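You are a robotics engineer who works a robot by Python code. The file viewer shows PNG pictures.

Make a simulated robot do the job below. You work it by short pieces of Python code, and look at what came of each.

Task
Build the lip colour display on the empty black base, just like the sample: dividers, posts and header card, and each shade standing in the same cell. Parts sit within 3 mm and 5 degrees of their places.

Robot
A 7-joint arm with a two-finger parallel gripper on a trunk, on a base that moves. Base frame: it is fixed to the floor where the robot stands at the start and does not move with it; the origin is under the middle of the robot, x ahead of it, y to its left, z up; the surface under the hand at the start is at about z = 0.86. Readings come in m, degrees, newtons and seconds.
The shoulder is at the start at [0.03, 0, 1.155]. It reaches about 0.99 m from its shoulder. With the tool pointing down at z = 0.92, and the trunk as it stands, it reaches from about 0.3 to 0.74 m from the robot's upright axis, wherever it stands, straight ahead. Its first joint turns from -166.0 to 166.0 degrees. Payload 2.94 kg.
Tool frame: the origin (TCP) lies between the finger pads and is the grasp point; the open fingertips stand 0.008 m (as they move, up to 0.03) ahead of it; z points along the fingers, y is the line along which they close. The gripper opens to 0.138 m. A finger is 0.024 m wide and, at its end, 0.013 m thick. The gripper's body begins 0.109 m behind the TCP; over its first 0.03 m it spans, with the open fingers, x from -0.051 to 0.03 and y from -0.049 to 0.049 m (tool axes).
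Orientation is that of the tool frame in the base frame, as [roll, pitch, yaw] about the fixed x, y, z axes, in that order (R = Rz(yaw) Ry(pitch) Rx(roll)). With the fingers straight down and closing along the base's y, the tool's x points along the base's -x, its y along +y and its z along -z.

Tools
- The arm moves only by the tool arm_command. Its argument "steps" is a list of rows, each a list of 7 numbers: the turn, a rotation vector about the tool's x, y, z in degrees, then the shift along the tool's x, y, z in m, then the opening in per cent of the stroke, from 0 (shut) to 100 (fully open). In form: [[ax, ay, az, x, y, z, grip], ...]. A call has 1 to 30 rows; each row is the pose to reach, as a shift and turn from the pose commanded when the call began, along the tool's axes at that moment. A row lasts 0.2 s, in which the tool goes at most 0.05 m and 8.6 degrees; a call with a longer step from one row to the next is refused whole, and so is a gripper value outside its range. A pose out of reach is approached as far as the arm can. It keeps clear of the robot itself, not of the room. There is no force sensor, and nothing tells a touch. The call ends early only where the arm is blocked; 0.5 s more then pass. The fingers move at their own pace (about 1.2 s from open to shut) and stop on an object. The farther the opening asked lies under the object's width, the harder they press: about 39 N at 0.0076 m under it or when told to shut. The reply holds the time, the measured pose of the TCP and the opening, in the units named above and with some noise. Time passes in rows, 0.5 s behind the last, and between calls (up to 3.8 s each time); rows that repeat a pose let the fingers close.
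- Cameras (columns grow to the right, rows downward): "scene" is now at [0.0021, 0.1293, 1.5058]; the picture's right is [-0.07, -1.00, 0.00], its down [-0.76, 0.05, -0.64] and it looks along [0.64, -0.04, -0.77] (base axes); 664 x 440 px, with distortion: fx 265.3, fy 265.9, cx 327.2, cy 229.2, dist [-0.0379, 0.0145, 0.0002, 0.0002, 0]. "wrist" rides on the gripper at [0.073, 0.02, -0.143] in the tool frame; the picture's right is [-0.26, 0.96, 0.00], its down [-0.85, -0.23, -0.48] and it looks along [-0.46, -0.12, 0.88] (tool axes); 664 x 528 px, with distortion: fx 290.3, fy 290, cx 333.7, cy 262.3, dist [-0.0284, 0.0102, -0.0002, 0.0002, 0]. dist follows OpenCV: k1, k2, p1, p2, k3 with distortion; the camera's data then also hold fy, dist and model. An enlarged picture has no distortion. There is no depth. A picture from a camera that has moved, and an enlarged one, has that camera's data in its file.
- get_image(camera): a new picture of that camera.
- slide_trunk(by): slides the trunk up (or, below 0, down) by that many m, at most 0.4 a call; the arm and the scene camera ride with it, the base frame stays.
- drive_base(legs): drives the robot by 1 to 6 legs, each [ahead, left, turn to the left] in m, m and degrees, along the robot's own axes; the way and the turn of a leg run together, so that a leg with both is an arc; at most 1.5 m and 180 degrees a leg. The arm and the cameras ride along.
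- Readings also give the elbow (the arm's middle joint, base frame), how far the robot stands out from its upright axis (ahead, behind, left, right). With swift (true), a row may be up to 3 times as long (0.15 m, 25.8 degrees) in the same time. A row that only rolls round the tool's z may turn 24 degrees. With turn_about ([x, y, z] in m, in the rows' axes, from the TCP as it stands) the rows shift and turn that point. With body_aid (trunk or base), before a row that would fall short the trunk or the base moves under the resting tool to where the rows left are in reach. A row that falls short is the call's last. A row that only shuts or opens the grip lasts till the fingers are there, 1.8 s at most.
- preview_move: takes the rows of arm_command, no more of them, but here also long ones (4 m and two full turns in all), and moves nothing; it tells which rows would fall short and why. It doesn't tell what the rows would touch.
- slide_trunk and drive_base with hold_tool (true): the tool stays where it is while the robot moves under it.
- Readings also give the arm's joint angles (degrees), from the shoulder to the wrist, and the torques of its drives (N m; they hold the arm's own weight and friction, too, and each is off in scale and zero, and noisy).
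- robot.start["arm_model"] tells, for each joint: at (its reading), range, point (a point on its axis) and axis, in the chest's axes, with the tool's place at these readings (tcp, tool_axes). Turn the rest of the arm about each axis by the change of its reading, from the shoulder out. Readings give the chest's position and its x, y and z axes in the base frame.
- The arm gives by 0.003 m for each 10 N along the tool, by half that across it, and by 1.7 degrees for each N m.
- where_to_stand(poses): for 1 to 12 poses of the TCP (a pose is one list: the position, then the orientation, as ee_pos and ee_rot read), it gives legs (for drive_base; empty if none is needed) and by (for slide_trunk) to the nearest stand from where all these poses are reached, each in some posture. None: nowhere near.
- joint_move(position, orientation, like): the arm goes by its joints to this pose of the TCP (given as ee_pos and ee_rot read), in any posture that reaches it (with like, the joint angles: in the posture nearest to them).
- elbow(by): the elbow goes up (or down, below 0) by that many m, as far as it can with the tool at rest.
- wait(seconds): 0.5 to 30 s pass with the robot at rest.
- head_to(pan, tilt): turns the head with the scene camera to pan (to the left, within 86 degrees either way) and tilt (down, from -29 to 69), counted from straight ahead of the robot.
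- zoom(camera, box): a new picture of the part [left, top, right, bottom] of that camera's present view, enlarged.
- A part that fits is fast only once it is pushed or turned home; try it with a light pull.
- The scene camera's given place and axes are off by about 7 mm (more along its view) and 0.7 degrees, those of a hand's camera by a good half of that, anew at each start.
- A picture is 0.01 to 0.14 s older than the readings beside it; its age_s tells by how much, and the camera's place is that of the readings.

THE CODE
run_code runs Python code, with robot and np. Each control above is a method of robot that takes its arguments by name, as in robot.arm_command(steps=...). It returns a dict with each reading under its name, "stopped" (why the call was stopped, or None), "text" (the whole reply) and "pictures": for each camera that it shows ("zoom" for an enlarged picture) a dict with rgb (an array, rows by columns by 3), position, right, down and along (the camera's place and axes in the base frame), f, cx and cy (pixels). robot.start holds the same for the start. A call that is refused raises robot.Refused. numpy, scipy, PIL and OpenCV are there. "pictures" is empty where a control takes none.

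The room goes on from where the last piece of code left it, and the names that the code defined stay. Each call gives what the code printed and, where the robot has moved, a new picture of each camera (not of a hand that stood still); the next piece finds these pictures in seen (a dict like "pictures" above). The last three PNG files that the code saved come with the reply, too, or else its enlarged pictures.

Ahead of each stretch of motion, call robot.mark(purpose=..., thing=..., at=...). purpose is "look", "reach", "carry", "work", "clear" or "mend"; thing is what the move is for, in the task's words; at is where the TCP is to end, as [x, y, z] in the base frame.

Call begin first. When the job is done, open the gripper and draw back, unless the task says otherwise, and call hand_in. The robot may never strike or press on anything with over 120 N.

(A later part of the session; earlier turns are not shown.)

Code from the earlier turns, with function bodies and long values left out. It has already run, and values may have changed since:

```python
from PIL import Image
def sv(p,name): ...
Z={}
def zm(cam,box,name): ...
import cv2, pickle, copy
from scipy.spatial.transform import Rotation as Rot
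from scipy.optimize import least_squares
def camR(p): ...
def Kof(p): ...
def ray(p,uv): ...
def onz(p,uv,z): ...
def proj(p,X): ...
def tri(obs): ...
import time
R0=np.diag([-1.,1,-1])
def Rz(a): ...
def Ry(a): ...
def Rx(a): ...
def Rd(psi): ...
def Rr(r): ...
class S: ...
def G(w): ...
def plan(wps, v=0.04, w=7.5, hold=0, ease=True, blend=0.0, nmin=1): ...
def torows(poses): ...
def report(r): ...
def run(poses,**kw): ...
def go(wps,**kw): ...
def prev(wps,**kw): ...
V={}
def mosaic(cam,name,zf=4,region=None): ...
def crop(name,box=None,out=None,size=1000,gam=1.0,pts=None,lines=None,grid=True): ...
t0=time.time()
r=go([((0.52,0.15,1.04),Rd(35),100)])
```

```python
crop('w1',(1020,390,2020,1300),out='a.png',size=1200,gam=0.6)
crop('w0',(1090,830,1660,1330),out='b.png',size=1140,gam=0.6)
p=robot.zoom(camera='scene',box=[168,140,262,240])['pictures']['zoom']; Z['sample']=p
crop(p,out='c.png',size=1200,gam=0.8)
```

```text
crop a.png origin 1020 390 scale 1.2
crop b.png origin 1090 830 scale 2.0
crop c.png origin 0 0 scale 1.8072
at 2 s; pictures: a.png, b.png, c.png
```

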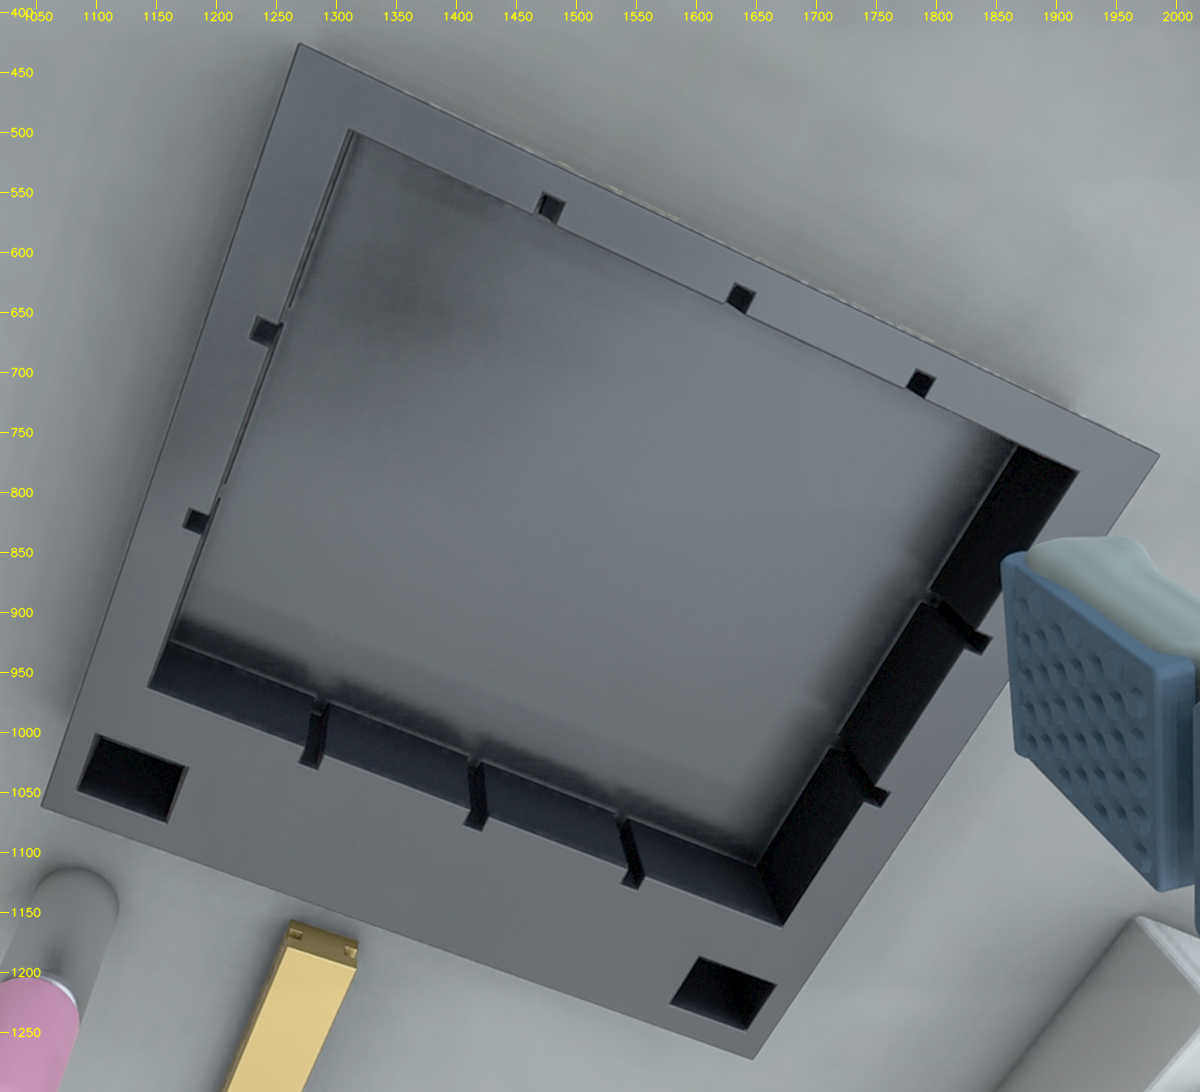

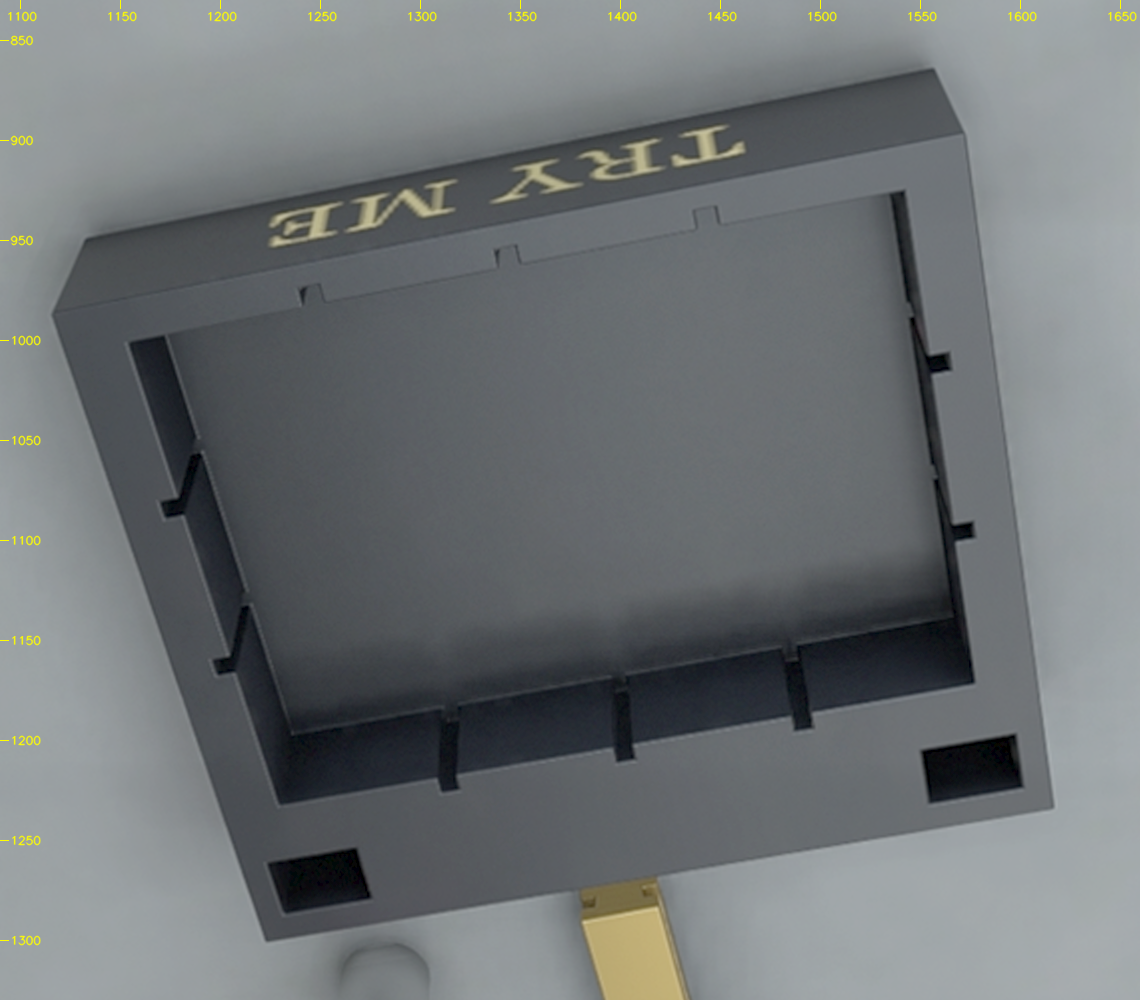

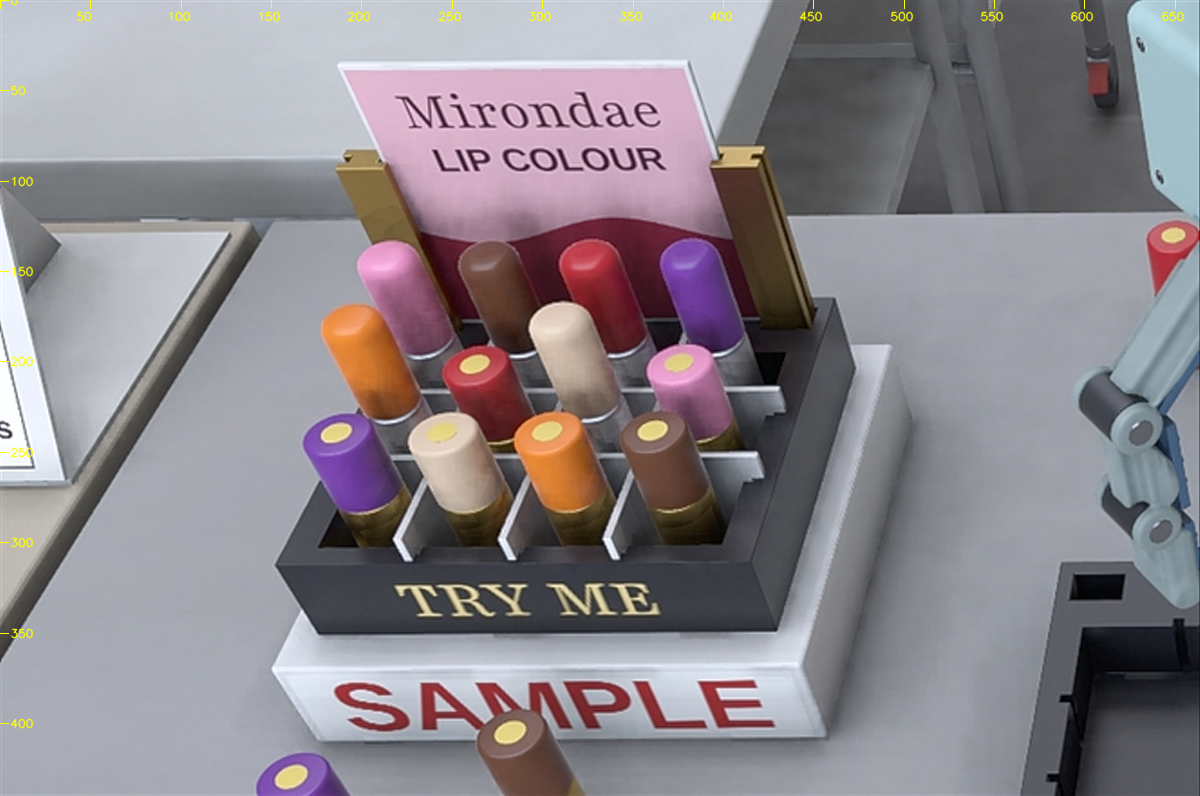

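```python
for k in ('w0','w1'):
    p=V[k]; r=p['r']; R=Rr(r); print(R.T@(p['position']-r['ee_pos']), Rot.from_matrix(R.T@camR(p)).as_rotvec(degrees=True), np.asarray(p['right']).tolist())
from scipy.ndimage import map_coordinates, gaussian_filter1d
PAR={}; PRI={}
def addp(n,v,s=None,mu=None):
    PAR[n]=float(v)
    if s is not None: PRI[n]=(float(v) if mu is None else mu,s)
for c,st,sr in (('wrist',0.005,0.008),('scene',0.009,0.014)):
    for a in 'xyz': addp(c+'_t'+a,0,st); addp(c+'_r'+a,0,sr)
    addp(c+'_f',0,0.0005)
def cor(name,P=None):
    P=P or PAR; p=V[name] if isinstance(name,str) else name; c=p['cam']; R=camR(p)
    t=np.array([P[c+'_t'+a] for a in 'xyz']); rv=np.array([P[c+'_r'+a] for a in 'xyz'])
    pos=p['position']+R@t; R=R@Rot.from_rotvec(rv).as_matrix()
    if isinstance(name,str) and name+'_tx' in P:
        dR=Rot.from_rotvec([P[name+'_r'+a] for a in 'xyz']).as_matrix(); piv=np.array(p['r']['ee_pos']) if c=='wrist' else pos
        pos=piv+dR@(pos-piv)+[P[name+'_t'+a] for a in 'xyz']; R=dR@R
    q=dict(p); q.update(position=pos,right=R[:,0],down=R[:,1],along=R[:,2],f=p['f']*(1+P[c+'_f']),R=R); return q
def addview(n,st=0.0003,sr=0.0008):
    for a in 'xyz': addp(n+'_t'+a,0,st); addp(n+'_r'+a,0,sr)
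def pj(q,X):
    c=(np.asarray(X)-q['position'])@q['R']; return c[...,:2]/c[...,2:]*q['f']+[q['cx'],q['cy']]
# base model: origin at the middle of the well, u to the back, v to the left
for n,v in dict(bx=.535,by=.188,byaw=-3.3,bz=.895,zt=.86,bf=.068,bb=.095,bw=.094,iu=.056,iv=.081,su=.08,sv=.078,shu=.007,shv=.011,nu=.0187,nv=.04,nw=.0022,nd=.005,zf=.865).items(): addp(n,v,1. if n!='byaw' else 100)
def B(u,v,z,P=None):
    P=P or PAR; a=np.radians(P['byaw']); return np.array([P['bx']+u*np.cos(a)-v*np.sin(a),P['by']+u*np.sin(a)+v*np.cos(a),z])
def basepts(P):
    z=P['bz']; d={}
    for s,n in ((1,'L'),(-1,'R')):
        d['F'+n]=B(-P['bf'],s*P['bw'],z,P); d['B'+n]=B(P['bb'],s*P['bw'],z,P)
        d['bF'+n]=B(-P['bf'],s*P['bw'],P['zt'],P); d['bB'+n]=B(P['bb'],s*P['bw'],P['zt'],P)
        d['iF'+n]=B(-P['iu'],s*P['iv'],z,P); d['iB'+n]=B(P['iu'],s*P['iv'],z,P)
        d['fF'+n]=B(-P['iu'],s*P['iv'],P['zf'],P); d['fB'+n]=B(P['iu'],s*P['iv'],P['zf'],P)
        for a,m in ((-1,'F'),(1,'B')):
            for b,k in ((1,'L'),(-1,'R')): d['s'+n+m+k]=B(P['su']+a*P['shu'],s*P['sv']+b*P['shv'],z,P)
    return d
MODELS=[basepts]; FREE=set()
def allpts(P):
    d={}
    for m in MODELS: d.update(m(P))
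    for n in FREE: d[n]=np.array([P[n+'_'+a] for a in 'xyz'])
    return d
OBS=[]   # (view,point,uv,sigma)
EOBS={}  # (view,a,b)->(pts,sigma)
def obs(view,org,sc,d,sig=1.0):
    for n,uv in d.items():
        OBS[:]=[o for o in OBS if not(o[0]==view and o[1]==n)]
        OBS.append((view,n,np.array(org)+np.array(uv)/sc,sig))
def solve(verbose=True,show=None,only=None):
    known=allpts(PAR)
    for n in {o[1] for o in OBS}-set(known):
        oo=[(cor(o[0]),o[2]) for o in OBS if o[1]==n]
        if len(oo)<2: continue
        X=tri(oo)[0]; FREE.add(n)
        for a,x in zip('xyz',X): addp(n+'_'+a,x,1.)
    known=allpts(PAR); names=[n for n in PAR if only is None or only(n)]; O=[o for o in OBS if o[1] in known]
    views={o[0] for o in O}|{k[0] for k in EOBS}
    def res(x,split=False):
        P=dict(PAR); P.update(zip(names,x)); D=allpts(P); C={v:cor(v,P) for v in views}
        r1=[(pj(C[v],D[n])-uv)/s for v,n,uv,s in O]; r2=[]
        for (v,a,b),(pts,s) in EOBS.items():
            A,Bq=pj(C[v],D[a]),pj(C[v],D[b]); t=(Bq-A)/np.linalg.norm(Bq-A); r2.append((pts-A)@[-t[1],t[0]]/s)
        r3=np.array([(P[n]-m)/s for n,(m,s) in PRI.items()])
        if split: return r1,r2,r3
        return np.concatenate(r1+r2+[r3])
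    x0=np.array([PAR[n] for n in names])
    so=least_squares(res,x0,x_scale='jac',loss='soft_l1',f_scale=2.0,max_nfev=40)
    PAR.update(zip(names,so.x)); sd=dict(zip(names,np.sqrt(np.diag(np.linalg.pinv(so.jac.T@so.jac))))); S.sd=sd
    r1,r2,r3=res(so.x,True)
    if verbose:
        if r1: print('rms pts',np.sqrt(np.mean(np.concatenate(r1)**2)))
        if r2: print('rms edges',np.sqrt(np.mean(np.concatenate(r2)**2)))
        for o,r in zip(O,r1):
            if np.abs(r).max()>2.5: print('  big',o[0],o[1],r*o[3])
        for k,r in zip(EOBS,r2):
            if np.abs(r).max()>2.5: print('  bigE',k,r*EOBS[k][1])
        for (n,(m,s)),r in zip(PRI.items(),r3):
            if abs(r)>2: print('  prior',n,round(PAR[n],5),round(r,1))
        print('; '.join(f"{n} {PAR[n]:.4f}±{sd[n]:.4f}" for n in names if (show(n) if show else n.split('_')[0] not in V and n[:-2] not in FREE)))
for v in ('w0','w1'): addview(v)
obs('w1',(1020,390),1.2,dict(FR=(299,43),FL=(1160,455),BL=(753,1059),BR=(41,805),iFR=(349,128),iFL=(1079,471),iBL=(783,927),iBR=(147,686),sRFR=(97,733),sRFL=(189,767),sRBL=(168,823),sRBR=(77,790),sLFR=(700,956),sLFL=(777,984),sLBL=(747,1031),sLBR=(669,1003),fBL=(757,866),fBR=(171,640)))
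obs('w0',(1090,830),2,dict(FR=(53,314),FL=(965,133),BL=(1054,807),BR=(266,941),iFR=(128,342),iFL=(905,190),iBL=(975,683),iBR=(279,804),sRFR=(267,863),sRFL=(358,848),sRBL=(372,898),sRBR=(283,913),sLFR=(921,750),sLFL=(1017,734),sLBL=(1024,787),sLBR=(928,803),bFR=(85,239),bFL=(934,68),fBR=(292,735),fBL=(953,617)))
obs('s0',(0,0),0.7874,dict(FL=(508,484),FR=(759.5,480),BR=(755.5,322),BL=(535,325),bFL=(516,514),bFR=(759,511)),1.5)
solve()
def dot(view,uv,rad=25):
    im=V[view]['rgb']; x,y=int(uv[0]),int(uv[1]); sub=cv2.GaussianBlur(im[y-rad:y+rad+1,x-rad:x+rad+1].astype(np.float32),(0,0),0.8)
    c=sub[rad-2:rad+3,rad-2:rad+3].mean((0,1)); d=np.linalg.norm(sub-c,axis=2)
    n,lab=cv2.connectedComponents((d<22).astype(np.uint8)); m=lab==lab[rad,rad]; yy,xx=np.nonzero(m)
    return np.array([xx.mean()+x-rad,yy.mean()+y-rad]),m.sum()
k=0.4795
for v,n,uv in [('w0','redG',(767/k,753/k)),('w0','pinkG',(883/k,399/k)),('w0','orangeG',(1072/k,326/k)),('w0','purpleG',(1112/k,411/k)),('w0','nudeG',(242/k,658/k)),('w1','redG',(629/k,812/k)),('w1','pinkG',(1160/k,430/k)),('w0','smp03',(977/k,614/k))]+[('s1',n,np.array(u)/.7874) for n,u in dict(purpleG=(150,432),orangeG=(168,510),brownG=(259,410),pinkG=(365,478),smp03=(331,259),smp00=(172,260),smp01=(227,259)).items()]+[('s0',n,np.array(u)/.7874) for n,u in dict(redG=(591,161),nudeG=(1165,336)).items()]+[('w1','smp00',(1235/k,831/k)),('w1','smp01',(1183/k,814/k))]:
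    c,a=dot(v,uv,35); print(v,n,np.round(c,1),np.round(c-uv,1),a); obs(v,(0,0),1,{n:c},0.7)
solve()
for n in sorted(FREE): print(n,allpts(PAR)[n])
```

```text
[ 0.0739  0.0193 -0.1436] [-19.9391 -26.0991 102.7174] [0.2617, 0.9651, -0.0007]
[ 0.0712  0.0217 -0.1423] [-19.6601 -25.9984 102.7942] [-0.338, 0.9411, -0.0013]
rms pts 0.49802316906335525
wrist_tx -0.0001±0.0021; wrist_rx 0.0031±0.0024; wrist_ty -0.0040±0.0032; wrist_ry 0.0051±0.0034; wrist_tz 0.0010±0.0043; wrist_rz -0.0020±0.0057; wrist_f -0.0000±0.0005; scene_tx -0.0072±0.0061; scene_rx 0.0138±0.0068; scene_ty -0.0030±0.0059; scene_ry -0.0087±0.0073; scene_tz -0.0101±0.0052; scene_rz 0.0010±0.0062; scene_f -0.0000±0.0005; bx 0.5210±0.0018; by 0.1935±0.0016; byaw -3.0223±0.3671; bz 0.9030±0.0050; zt 0.8640±0.0051; bf 0.0675±0.0004; bb 0.0953±0.0006; bw 0.0915±0.0004; iu 0.0585±0.0003; iv 0.0784±0.0004; su 0.0809±0.0005; sv 0.0748±0.0004; shu 0.0075±0.0001; shv 0.0107±0.0001; nu 0.0187±1.0000; nv 0.0400±1.0000; nw 0.0022±1.0000; nd 0.0050±1.0000; zf 0.8749±0.0051
w0 redG [1599.9 1570.1] [ 0.4 -0.3] 215
w0 pinkG [1840.5  832.8] [-1.   0.7] 653
w0 orangeG [2234.4  680.8] [-1.3  0.9] 833
w0 purpleG [2318.6  856.8] [-0.5 -0.3] 603
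w0 nudeG [ 504.5 1374.1] [-0.2  1.8] 326
w1 redG [1310.7 1694.1] [-1.1  0.7] 455
w1 pinkG [2418.7  896.6] [-0.5 -0.1] 1592
w0 smp03 [2037.  1280.1] [-0.5 -0.4] 490
s1 purpleG [189.9 547.6] [-0.6 -1. ] 149
s1 orangeG [213.3 647.1] [-0.1 -0.6] 233
s1 brownG [328.8 519.7] [-0.2 -1. ] 170
s1 pinkG [463.4 606.1] [-0.2 -0.9] 188
s1 smp03 [419.2 327.9] [-1.2 -1. ] 140
s1 smp00 [218.6 329.2] [ 0.2 -1. ] 108
s1 smp01 [285.3 328.9] [-3. -0.] 146
s0 redG [750.  204.1] [-0.6 -0.3] 82
s0 nudeG [1478.4  425.9] [-1.2 -0.8] 147
w1 smp00 [2575.2 1732.4] [-0.4 -0.7] 640
w1 smp01 [2466.9 1696.4] [-0.2 -1.2] 763
rms pts 0.4422344972465824
  big w1 fBR [-2.6235 -0.2943]
wrist_tx -0.0008±0.0020; wrist_rx 0.0028±0.0021; wrist_ty -0.0037±0.0029; wrist_ry 0.0062±0.0032; wrist_tz 0.0006±0.0041; wrist_rz -0.0026±0.0055; wrist_f -0.0000±0.0005; scene_tx -0.0099±0.0041; scene_rx 0.0174±0.0029; scene_ty -0.0005±0.0042; scene_ry -0.0051±0.0045; scene_tz -0.0102±0.0044; scene_rz -0.0018±0.0049; scene_f -0.0000±0.0005; bx 0.5214±0.0017; by 0.1932±0.0015; byaw -2.9694±0.3572; bz 0.9035±0.0048; zt 0.8642±0.0049; bf 0.0675±0.0003; bb 0.0954±0.0005; bw 0.0916±0.0004; iu 0.0585±0.0003; iv 0.0785±0.0003; su 0.0810±0.0004; sv 0.0748±0.0003; shu 0.0075±0.0001; shv 0.0107±0.0001; nu 0.0187±1.0000; nv 0.0400±1.0000; nw 0.0022±1.0000; nd 0.0050±1.0000; zf 0.8753±0.0049
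nudeG [ 0.5467 -0.2181  0.9318]
orangeG [0.4296 0.5088 0.9324]
pinkG [0.4486 0.3803 0.9317]
purpleG [0.5003 0.5425 0.9328]
redG [0.805  0.2367 0.9314]
smp00 [0.6226 0.5392 0.9888]
smp01 [0.6204 0.4996 0.9887]
smp03 [0.6159 0.4199 0.9887]
at 2 s; pictures: none, as the robot has not moved
```

```python
def rel(p,pos,R): return np.round(R.T@(p['position']-pos)*1000,1), np.round(Rot.from_matrix(R.T@camR(p)).as_rotvec(degrees=True),2)
r=S.log[-1]['r']; p=r['pictures']['wrist']
print('cmd pic',p['position'],p['right'],p['down'],p['along'],p['age_s'])
print('zoom   ',V['w1']['position'],V['w1']['right'],V['w1']['down'],V['w1']['along'])
print('seen   ',seen['wrist']['position'],seen['wrist']['right'])
print(rel(p,np.array(r['ee_pos']),Rr(r)),rel(p,S.p,S.R))
print(rel(V['w1'],np.array(r['ee_pos']),Rr(r)),rel(V['w1'],S.p,S.R))
am=robot.start['arm_model']; Rt=np.array(am['tool_axes']).T; pt=np.array(am['tcp'])+robot.start['chest position']
print(rel(V['w0'],pt,Rt))
g=robot.get_image(camera='wrist'); print(g['text'],g['taken'],g['pictures']['wrist']['position'])
print(r['pictures']['scene']['position'],V['s0']['position'],V['s1']['position'],V['s0']['along'],V['s1']['along'])
```

```text
Traceback (most recent call last):
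  File "code11", line 3, in <module>
    r=S.log[-1]['r']; p=r['pictures']['wrist']
                        ~~~~~~~~~~~~~^^^^^^^^^
KeyError: 'wrist'
at 2 s; pictures: none, as the robot has not moved
```

```python
r=S.log[-1]['r']
print('zoom   ',V['w1']['position'],V['w1']['right'],V['w1']['down'],V['w1']['along'])
print('seen   ',seen['wrist']['position'],seen['wrist']['right'])
print(rel(V['w1'],np.array(r['ee_pos']),Rr(r)),rel(V['w1'],S.p,S.R))
am=robot.start['arm_model']; Rt=np.array(am['tool_axes']).T; pt=np.array(am['tcp'])+robot.start['chest position']
print(rel(V['w0'],pt,Rt))
g=robot.get_image(camera='wrist'); print(g['text'],g['taken'],g['pictures']['wrist']['position'])
print(V['s0']['position'],V['s1']['position'],V['s0']['along'],V['s1']['along'])
def fk(q,chest=None):
    p=np.array(am['tcp']); R=np.array(am['tool_axes']).T
    for i in range(6,-1,-1):
        Q=Rot.from_rotvec(np.array(am['axis'][i])/np.linalg.norm(am['axis'][i])*np.radians(q[i]-am['at'][i])).as_matrix(); c=np.array(am['point'][i])
        p=c+Q@(p-c); R=Q@R
    return p+(chest if chest is not None else robot.start['chest position']),R
p_,R_=fk(r['joint angles']); print(p_,Rot.from_matrix(R_).as_euler('xyz',degrees=True))
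```

```text
zoom    [0.45   0.1266 1.1836] [-0.338   0.9411 -0.0013] [0.8296 0.2986 0.4719] [ 0.4444  0.1585 -0.8816]
seen    [0.45   0.1266 1.1836] [-0.338   0.9411 -0.0013]
(array([  71.2,   21.7, -142.3]), array([-19.66, -26.  , 102.79])) (array([  70.8,   21. , -143.6]), array([-19.64, -25.84, 102.83]))
(array([  73.2,   19.5, -143.9]), array([-19.85, -26.02, 102.72]))
taken  [0.45   0.1266 1.1836]
[0.0021 0.1293 1.5058] [0.002  0.1293 1.5058] [ 0.6425 -0.0448 -0.765 ] [ 0.6426 -0.0448 -0.7649]
[0.5206 0.1496 1.0398] [ 179.9188   -0.1745 -145.1151]
at 2 s; pictures: none, as the robot has not moved
```

```python
for i in range(5):
    r=robot.wait(seconds=0.5); p=robot.get_image(camera='wrist')['pictures']['wrist']
    print(r['time_s'],r['ee_pos'],r['ee_rot'],r['joint angles'],r['gripper_width'],p['position'],p['right'],p['along'],rel(p,np.array(r['ee_pos']),Rr(r)))
```

```text
2.6 [0.5205, 0.1498, 1.0414] [-179.9, 0.0, -145.0] [-17.6, 27.0, -0.7, 93.4, 0.3, 59.7, -18.1] 0.1381 [0.4495 0.125  1.1835] [-0.3394  0.9407 -0.001 ] [ 0.4483  0.1609 -0.8793] (array([  72.4,   20.2, -142.1]), array([-19.94, -25.98, 102.74]))
3.1 [0.5204, 0.1499, 1.0414] [-179.9, -0.1, -145.1] [-17.6, 27.0, -0.7, 93.4, 0.3, 59.7, -18.1] 0.1381 [0.4494 0.125  1.1835] [-0.3392  0.9408 -0.0009] [ 0.4483  0.1608 -0.8793] (array([  72.7,   20. , -142. ]), array([-20.05, -26.03, 102.64]))
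3.6 [0.5204, 0.1499, 1.0414] [-179.9, -0.1, -145.1] [-17.6, 27.0, -0.7, 93.4, 0.3, 59.7, -18.1] 0.1381 [0.4495 0.125  1.1835] [-0.3392  0.9407 -0.0009] [ 0.4482  0.1608 -0.8794] (array([  72.6,   19.9, -142. ]), array([-20.04, -26.02, 102.64]))
4.1 [0.5204, 0.1499, 1.0414] [-179.9, -0.1, -145.1] [-17.6, 27.0, -0.7, 93.4, 0.3, 59.7, -18.1] 0.1381 [0.4495 0.125  1.1835] [-0.3392  0.9407 -0.0009] [ 0.4482  0.1608 -0.8794] (array([  72.6,   19.9, -142. ]), array([-20.04, -26.02, 102.64]))
4.7 [0.5204, 0.1499, 1.0414] [-179.9, -0.1, -145.1] [-17.6, 27.0, -0.7, 93.4, 0.3, 59.7, -18.1] 0.1381 [0.4495 0.125  1.1835] [-0.3392  0.9407 -0.0009] [ 0.4482  0.1608 -0.8794] (array([  72.6,   19.9, -142. ]), array([-20.04, -26.02, 102.64]))
at 5 s; pictures: scene, wrist
```

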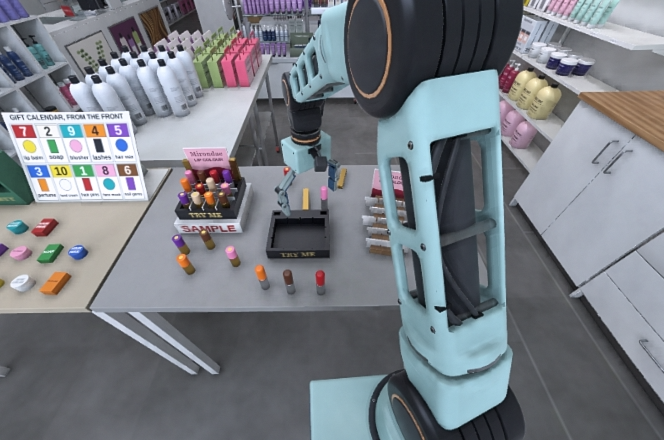

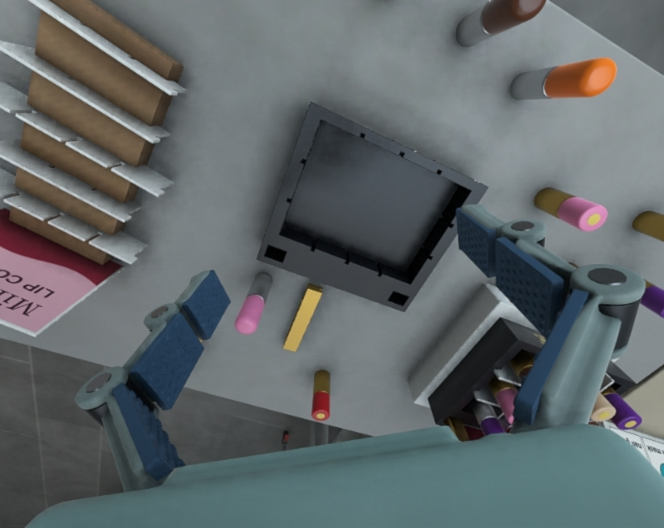

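```python
S.last=r
mosaic('wrist','w1b')
crop('w1b',(0,0,900,1400),out='a.png',size=1300)
crop('w0',(540,1000,1060,1700),out='b.png',size=1120)
crop('s0',(1100,180,1450,670),out='c.png',size=1225)
```

```text
crop a.png origin 0 0 scale 0.9286
crop b.png origin 540 1000 scale 1.6
crop c.png origin 1100 180 scale 2.5
at 5 s; pictures: a.png, b.png, c.png
```

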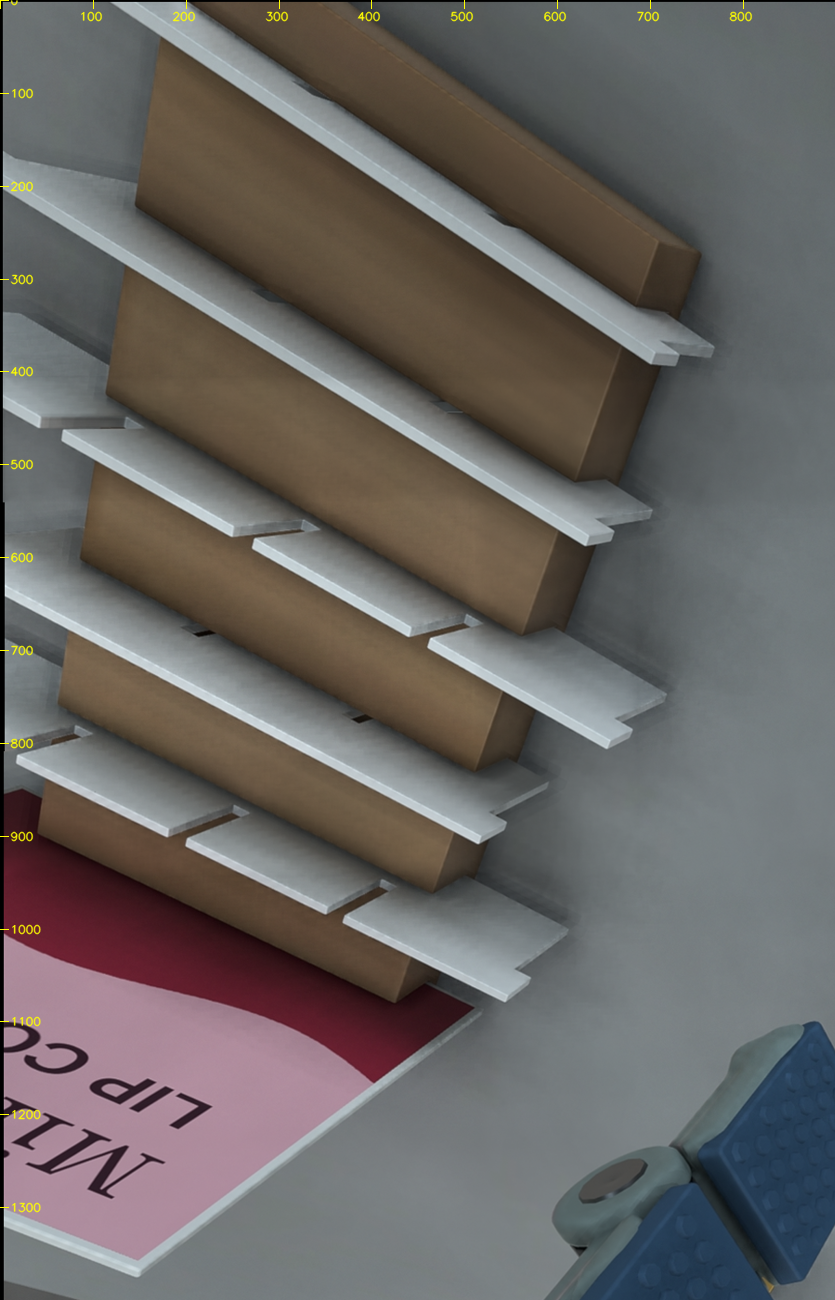

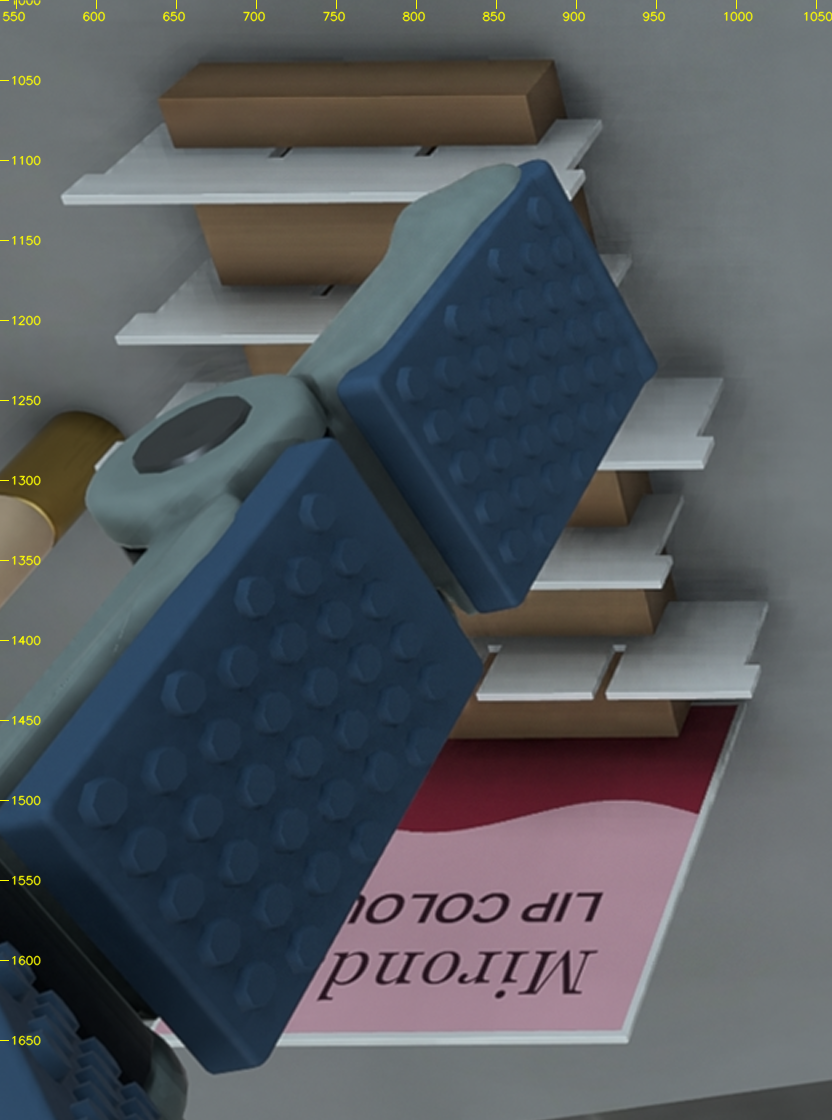

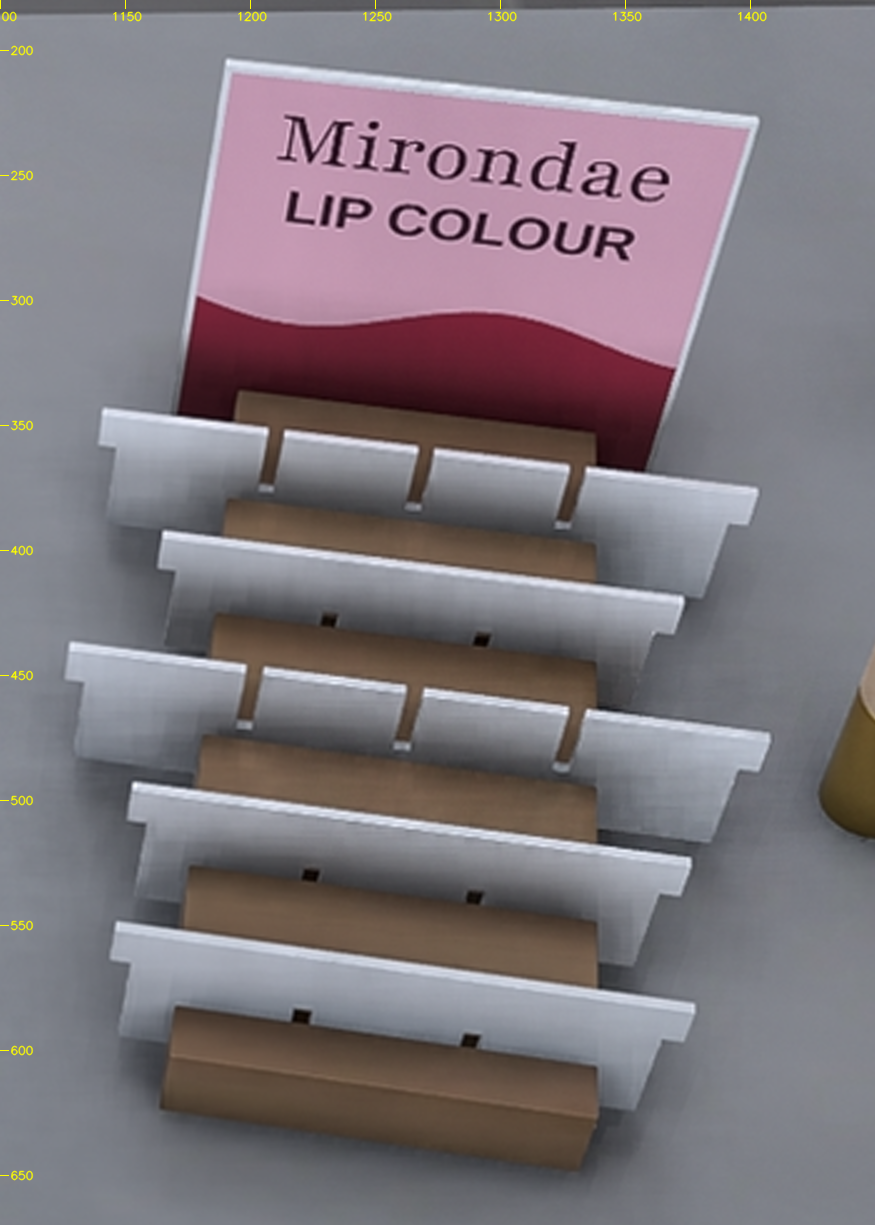

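```python
def edgepts(view,A,Bq,rng=4,n=None,t0=0.06,t1=0.94,sign=0,minc=1.5,half=3):
    p=V[view]
    if 'gray' not in p: p['gray']=cv2.GaussianBlur(p['rgb'].astype(np.float32),(0,0),0.8)
    im=p['gray']; A=np.array(A,float);Bq=np.array(Bq,float); L=np.linalg.norm(Bq-A); t=(Bq-A)/L; nn=np.array([-t[1],t[0]])
    n=n or int(np.clip(L/8,4,60)); s=np.arange(-rng-1,rng+1.01,0.25); out=[]
    for u in np.linspace(t0,t1,n):
        c=A+(Bq-A)*u
        if not(10<c[0]<im.shape[1]-10 and 10<c[1]<im.shape[0]-10): continue
        Q=c+s[:,None,None]*nn+np.arange(-half,half+1)[None,:,None]*t
        pr=np.stack([map_coordinates(im[...,k],[Q[...,1],Q[...,0]],order=1).mean(1) for k in range(3)],1)
        g=gaussian_filter1d(pr,3,axis=0,order=1)*4
        m=np.linalg.norm(g,axis=1)/np.sqrt(3) if sign==0 else sign*g.mean(1)
        i=4+np.argmax(m[4:-4])
        if m[i]<minc or i in(4,len(s)-5): continue
        d=0.5*(m[i-1]-m[i+1])/(m[i-1]-2*m[i]+m[i+1]); out.append((u*L,s[i]+0.25*d))
    if len(out)<3: return None
    o=np.array(out); best=None; rs=np.random.RandomState(0)
    for _ in range(200):
        i,j=rs.choice(len(o),2,replace=False)
        k=(o[j,1]-o[i,1])/(o[j,0]-o[i,0]); inl=np.abs(o[:,1]-o[i,1]-k*(o[:,0]-o[i,0]))<0.45
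        if best is None or inl.sum()>best.sum(): best=inl
    if best.sum()<max(3,0.3*n): return None
    c=np.polyfit(o[best,0],o[best,1],1); e=np.percentile(o[best,0],[12,88])
    return A+e[:,None]*t+np.polyval(c,e)[:,None]*nn
def snap(view,edges,rng=4,sig=0.5,**kw):
    q=cor(view); D=allpts(PAR); got=[]
    for a,b in edges:
        A,Bq=pj(q,D[a]),pj(q,D[b]); e=edgepts(view,A,Bq,rng,**kw)
        if e is not None: EOBS[(view,a,b)]=(e,sig); got.append(a+'-'+b)
        else: EOBS.pop((view,a,b),None)
    print(view,'snapped',got)
def loop(l): return list(zip(l,l[1:]+l[:1]))
OUT=loop(['FL','FR','BR','BL']); INN=loop(['iFL','iFR','iBR','iBL']); SOC=loop(['sLFL','sLFR','sLBR','sLBL'])+loop(['sRFL','sRFR','sRBR','sRBL'])
def overlay(view,edges,box=None,out='a.png',extra=None,m=60,**kw):
    q=cor(view); D=allpts(PAR); L=[(pj(q,D[a] if isinstance(a,str) else a),pj(q,D[b] if isinstance(b,str) else b)) for a,b in edges]
    if box is None:
        a=np.array(L).reshape(-1,2); box=(*(a.min(0)-m),*(a.max(0)+m))
    return crop(view,box,out=out,lines=L,**kw)
addview('w1b')
for a in 'xyz': PRI['w1_t'+a]=(0,0.002); PRI['w1_r'+a]=(0,0.003)
obs('w1b',(0,0),.9286,dict(d0L=(651,364),d1L=(586,545),d2L=(608,748),d3L=(480,843),d4L=(506,1001),cL=(137,1277),d0b=(714,347),d1b=(652,510),d2b=(667,694),d3b=(549,783),d4b=(568,930),rFL=(657,240),rbFL=(701,254),rBL=(635,305)),1.5)
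obs('w0',(540,1000),1.6,dict(d0R=(61,204),d1R=(116,344),d2L=(704,468),d3L=(663,588),d4L=(751,698),cL=(627,1043),d0b=(602,120),d1b=(631,255),d2b=(723,378),d3b=(683,494),d4b=(768,602),rFL=(526,95),rbFL=(554,60),rFR=(160,98),rbFR=(200,63),rBL=(538,144),rBR=(175,148)))
obs('s0',(1100,180),2.5,dict(d0L=(116,922),d0R=(696,1003),d1L=(133,782),d1R=(692,857),d2L=(69,642),d2R=(771,732),d3L=(163,531),d3R=(685,596),d4L=(103,408),d4R=(759,487),cL=(226,59),cR=(760,117),rFL=(170,1055),rFR=(598,1117),rbFL=(161,1108),rbFR=(580,1171),rBL=(175,1007),rBR=(598,1067)))
for n in ('redG','pinkG','smp00','smp01'):
    c,a=dot('w1b',pj(cor('w1b'),allpts(PAR)[n]),35); obs('w1b',(0,0),1,{n:c},0.7)
snap('w1b',OUT+INN+SOC,rng=9); solve(False)
snap('w1b',OUT+INN+SOC,rng=3); snap('w0',OUT+INN+SOC+[('bFL','bFR')],rng=3); snap('s0',OUT+INN[1:]+[('bFL','bFR')],rng=3)
solve()
for n in sorted(FREE): print(n,allpts(PAR)[n])
for n in ('d2R','d4R'): print(n,onz(cor('s0'),[o[2] for o in OBS if o[1]==n][0],allpts(PAR)['d2L'][2]))
overlay('w1b',OUT+INN+SOC,gam=.6)
```

```text
w1b snapped ['FL-FR', 'FR-BR', 'BR-BL', 'BL-FL', 'iFL-iFR', 'iFR-iBR', 'iBR-iBL', 'iBL-iFL', 'sLFL-sLFR', 'sLFR-sLBR', 'sLBR-sLBL', 'sLBL-sLFL', 'sRFL-sRFR', 'sRFR-sRBR', 'sRBR-sRBL', 'sRBL-sRFL']
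w1b snapped ['FL-FR', 'FR-BR', 'BR-BL', 'BL-FL', 'iFL-iFR', 'iFR-iBR', 'iBR-iBL', 'iBL-iFL', 'sLFL-sLFR', 'sLFR-sLBR', 'sLBR-sLBL', 'sLBL-sLFL', 'sRFL-sRFR', 'sRFR-sRBR', 'sRBR-sRBL', 'sRBL-sRFL']
w0 snapped ['FL-FR', 'FR-BR', 'BR-BL', 'BL-FL', 'iFL-iFR', 'iFR-iBR', 'iBR-iBL', 'iBL-iFL', 'sLFL-sLFR', 'sLFR-sLBR', 'sLBR-sLBL', 'sLBL-sLFL', 'sRFL-sRFR', 'sRFR-sRBR', 'sRBR-sRBL', 'sRBL-sRFL', 'bFL-bFR']
s0 snapped ['FL-FR', 'FR-BR', 'BR-BL', 'BL-FL', 'iFR-iBR', 'iBR-iBL', 'iBL-iFL', 'bFL-bFR']
rms pts 0.4389510236576707
rms edges 0.8374851158666298
  big w1 fBR [-2.9219 -0.2775]
wrist_tx -0.0001±0.0018; wrist_rx 0.0027±0.0014; wrist_ty -0.0022±0.0028; wrist_ry 0.0049±0.0030; wrist_tz 0.0013±0.0041; wrist_rz -0.0020±0.0054; wrist_f -0.0000±0.0005; scene_tx -0.0088±0.0038; scene_rx 0.0181±0.0019; scene_ty -0.0013±0.0037; scene_ry -0.0060±0.0042; scene_tz -0.0091±0.0042; scene_rz -0.0010±0.0047; scene_f -0.0000±0.0005; bx 0.5229±0.0016; by 0.1930±0.0013; byaw -3.0260±0.3477; bz 0.9038±0.0047; zt 0.8644±0.0047; bf 0.0677±0.0003; bb 0.0958±0.0004; bw 0.0916±0.0003; iu 0.0587±0.0002; iv 0.0786±0.0003; su 0.0810±0.0003; sv 0.0748±0.0003; shu 0.0076±0.0001; shv 0.0107±0.0001; nu 0.0187±1.0000; nv 0.0400±1.0000; nw 0.0022±1.0000; nd 0.0050±1.0000; zf 0.8754±0.0047
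cL [ 0.703  -0.0605  0.9922]
d0L [ 0.4853 -0.0053  0.9071]
d0R [ 0.4512 -0.1346  0.9085]
d0b [ 0.4813 -0.0089  0.8689]
d1L [ 0.5285 -0.0163  0.9073]
d1R [ 0.495  -0.1459  0.9081]
d1b [ 0.5248 -0.0201  0.8689]
d2L [ 0.5769 -0.0079  0.9076]
d2b [ 0.5731 -0.0121  0.8685]
d3L [ 0.616  -0.0387  0.9069]
d3b [ 0.6135 -0.044   0.8659]
d4L [ 0.6638 -0.0304  0.9077]
d4b [ 0.6614 -0.0352  0.8674]
nudeG [ 0.548  -0.2183  0.9321]
orangeG [0.4317 0.5087 0.9324]
pinkG [0.4503 0.38   0.9322]
purpleG [0.5025 0.5424 0.9328]
rBL [ 0.4775 -0.021   0.8834]
rBR [ 0.4533 -0.1179  0.8827]
rFL [ 0.4628 -0.0171  0.8838]
rFR [ 0.4387 -0.114   0.8823]
rbFL [ 0.4631 -0.0173  0.8619]
rbFR [ 0.4387 -0.1144  0.8609]
redG [0.8063 0.2362 0.9321]
smp00 [0.6242 0.5387 0.9894]
smp01 [0.622  0.4991 0.9894]
smp03 [0.6171 0.4193 0.9896]
d2R [ 0.5341 -0.1769  0.9076]
d4R [ 0.621  -0.1993  0.9076]
crop a.png origin 994 362 scale 0.9488
at 5 s; pictures: a.png
```

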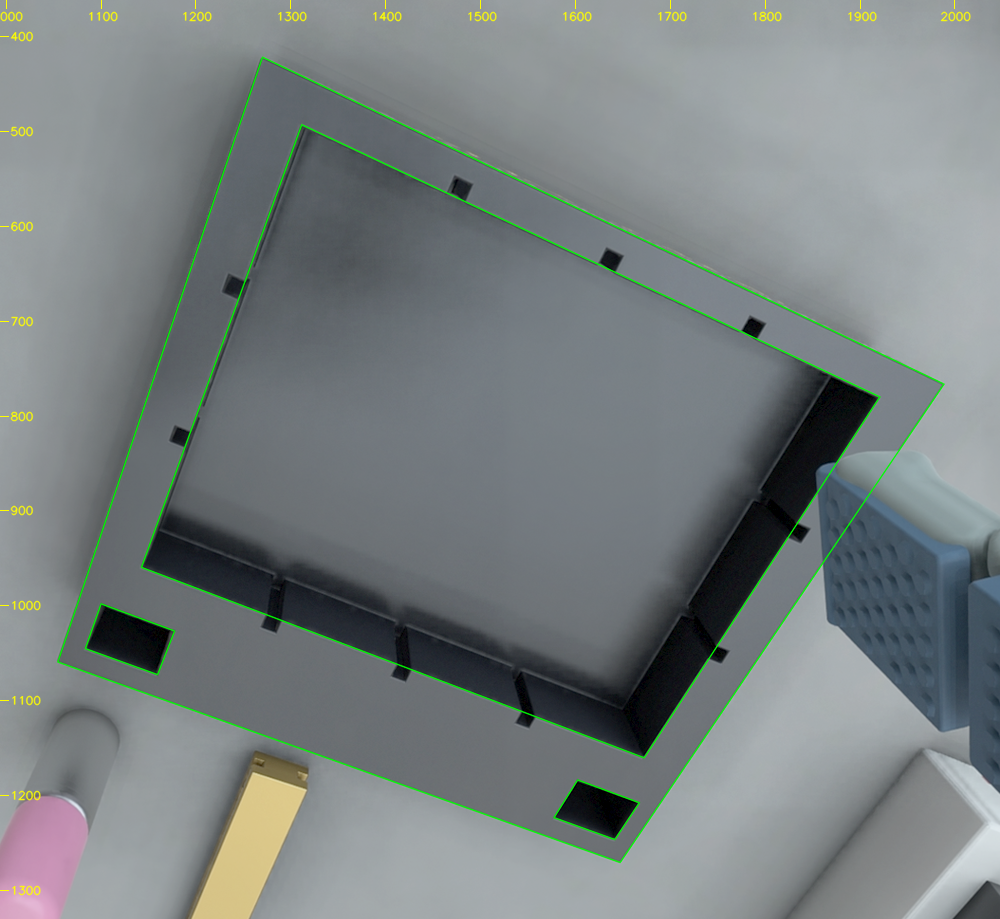

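```python
robot.mark(purpose='reach',thing='long divider',at=[0.554,-0.092,0.92])
r=go([((0.554,-0.092,0.975),Rd(75.8),G(0.020))],hold=3)
def look(n,scene=False,region=None):
    p=mosaic('wrist',n,region=region); addview(n); r=S.last
    print(n,'cam rel ee',rel(p,np.array(r['ee_pos']),Rr(r)),'rel cmd',rel(p,S.p,S.R))
look('w2')
crop('w2',out='a.png',size=1300)
```

```text
t 6.9 pos [0.554, -0.0932, 0.9762] err mm [ 0.  -1.2  1.2] rot err [-0.14  0.24 -0.2 ] w 0.02 stop None 
   q [13.3, 34.6, 4.6, 92.5, -3.5, 53.2, -83.0] tau [-0.4, -20.23, 1.05, -6.3, -0.06, -0.22, -0.03] chest [0.0, -0.0003, 1.1539]
w2 cam rel ee (array([  72.2,   20.4, -143.8]), array([-19.97, -26.03, 102.74])) rel cmd (array([  72.8,   19.8, -145.3]), array([-19.89, -25.76, 103.02]))
crop a.png origin 0 0 scale 0.4795
at 7 s; pictures: scene, wrist, a.png
```

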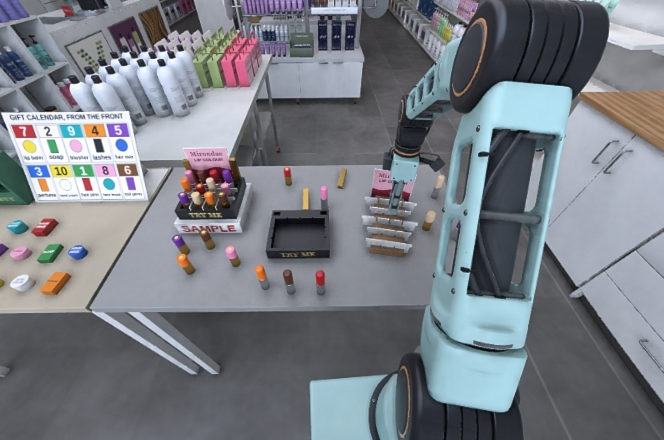

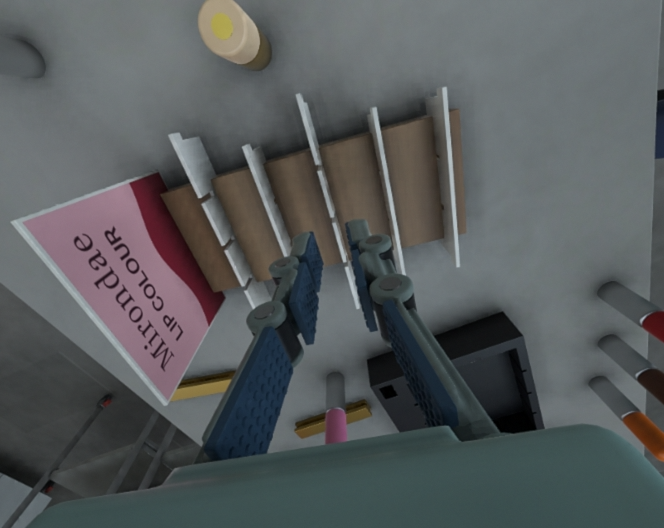

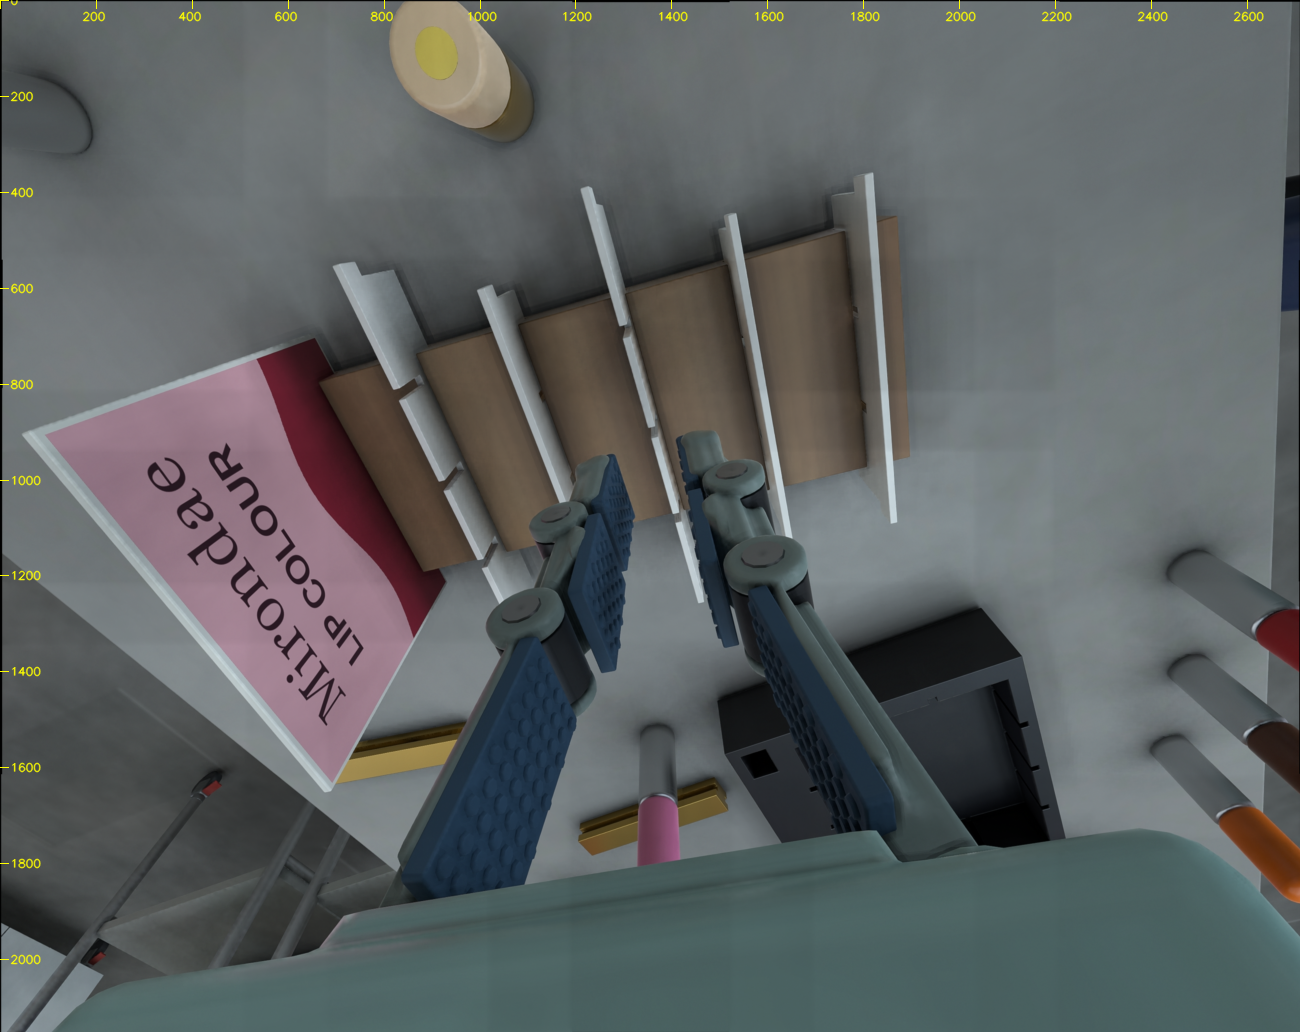

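```python
crop('w2',(650,320,1950,1320),out='a.png',size=1430)
crop('w2',(1050,850,1750,1450),out='b.png',size=1400,gam=.7)
mosaic('scene','s2',zf=6,region=(350,130,460,260)); crop('s2',out='c.png',size=1100)
```

```text
crop a.png origin 650 320 scale 1.1
crop b.png origin 1050 850 scale 2.0
crop c.png origin 0 0 scale 1.3906
at 7 s; pictures: a.png, b.png, c.png
```

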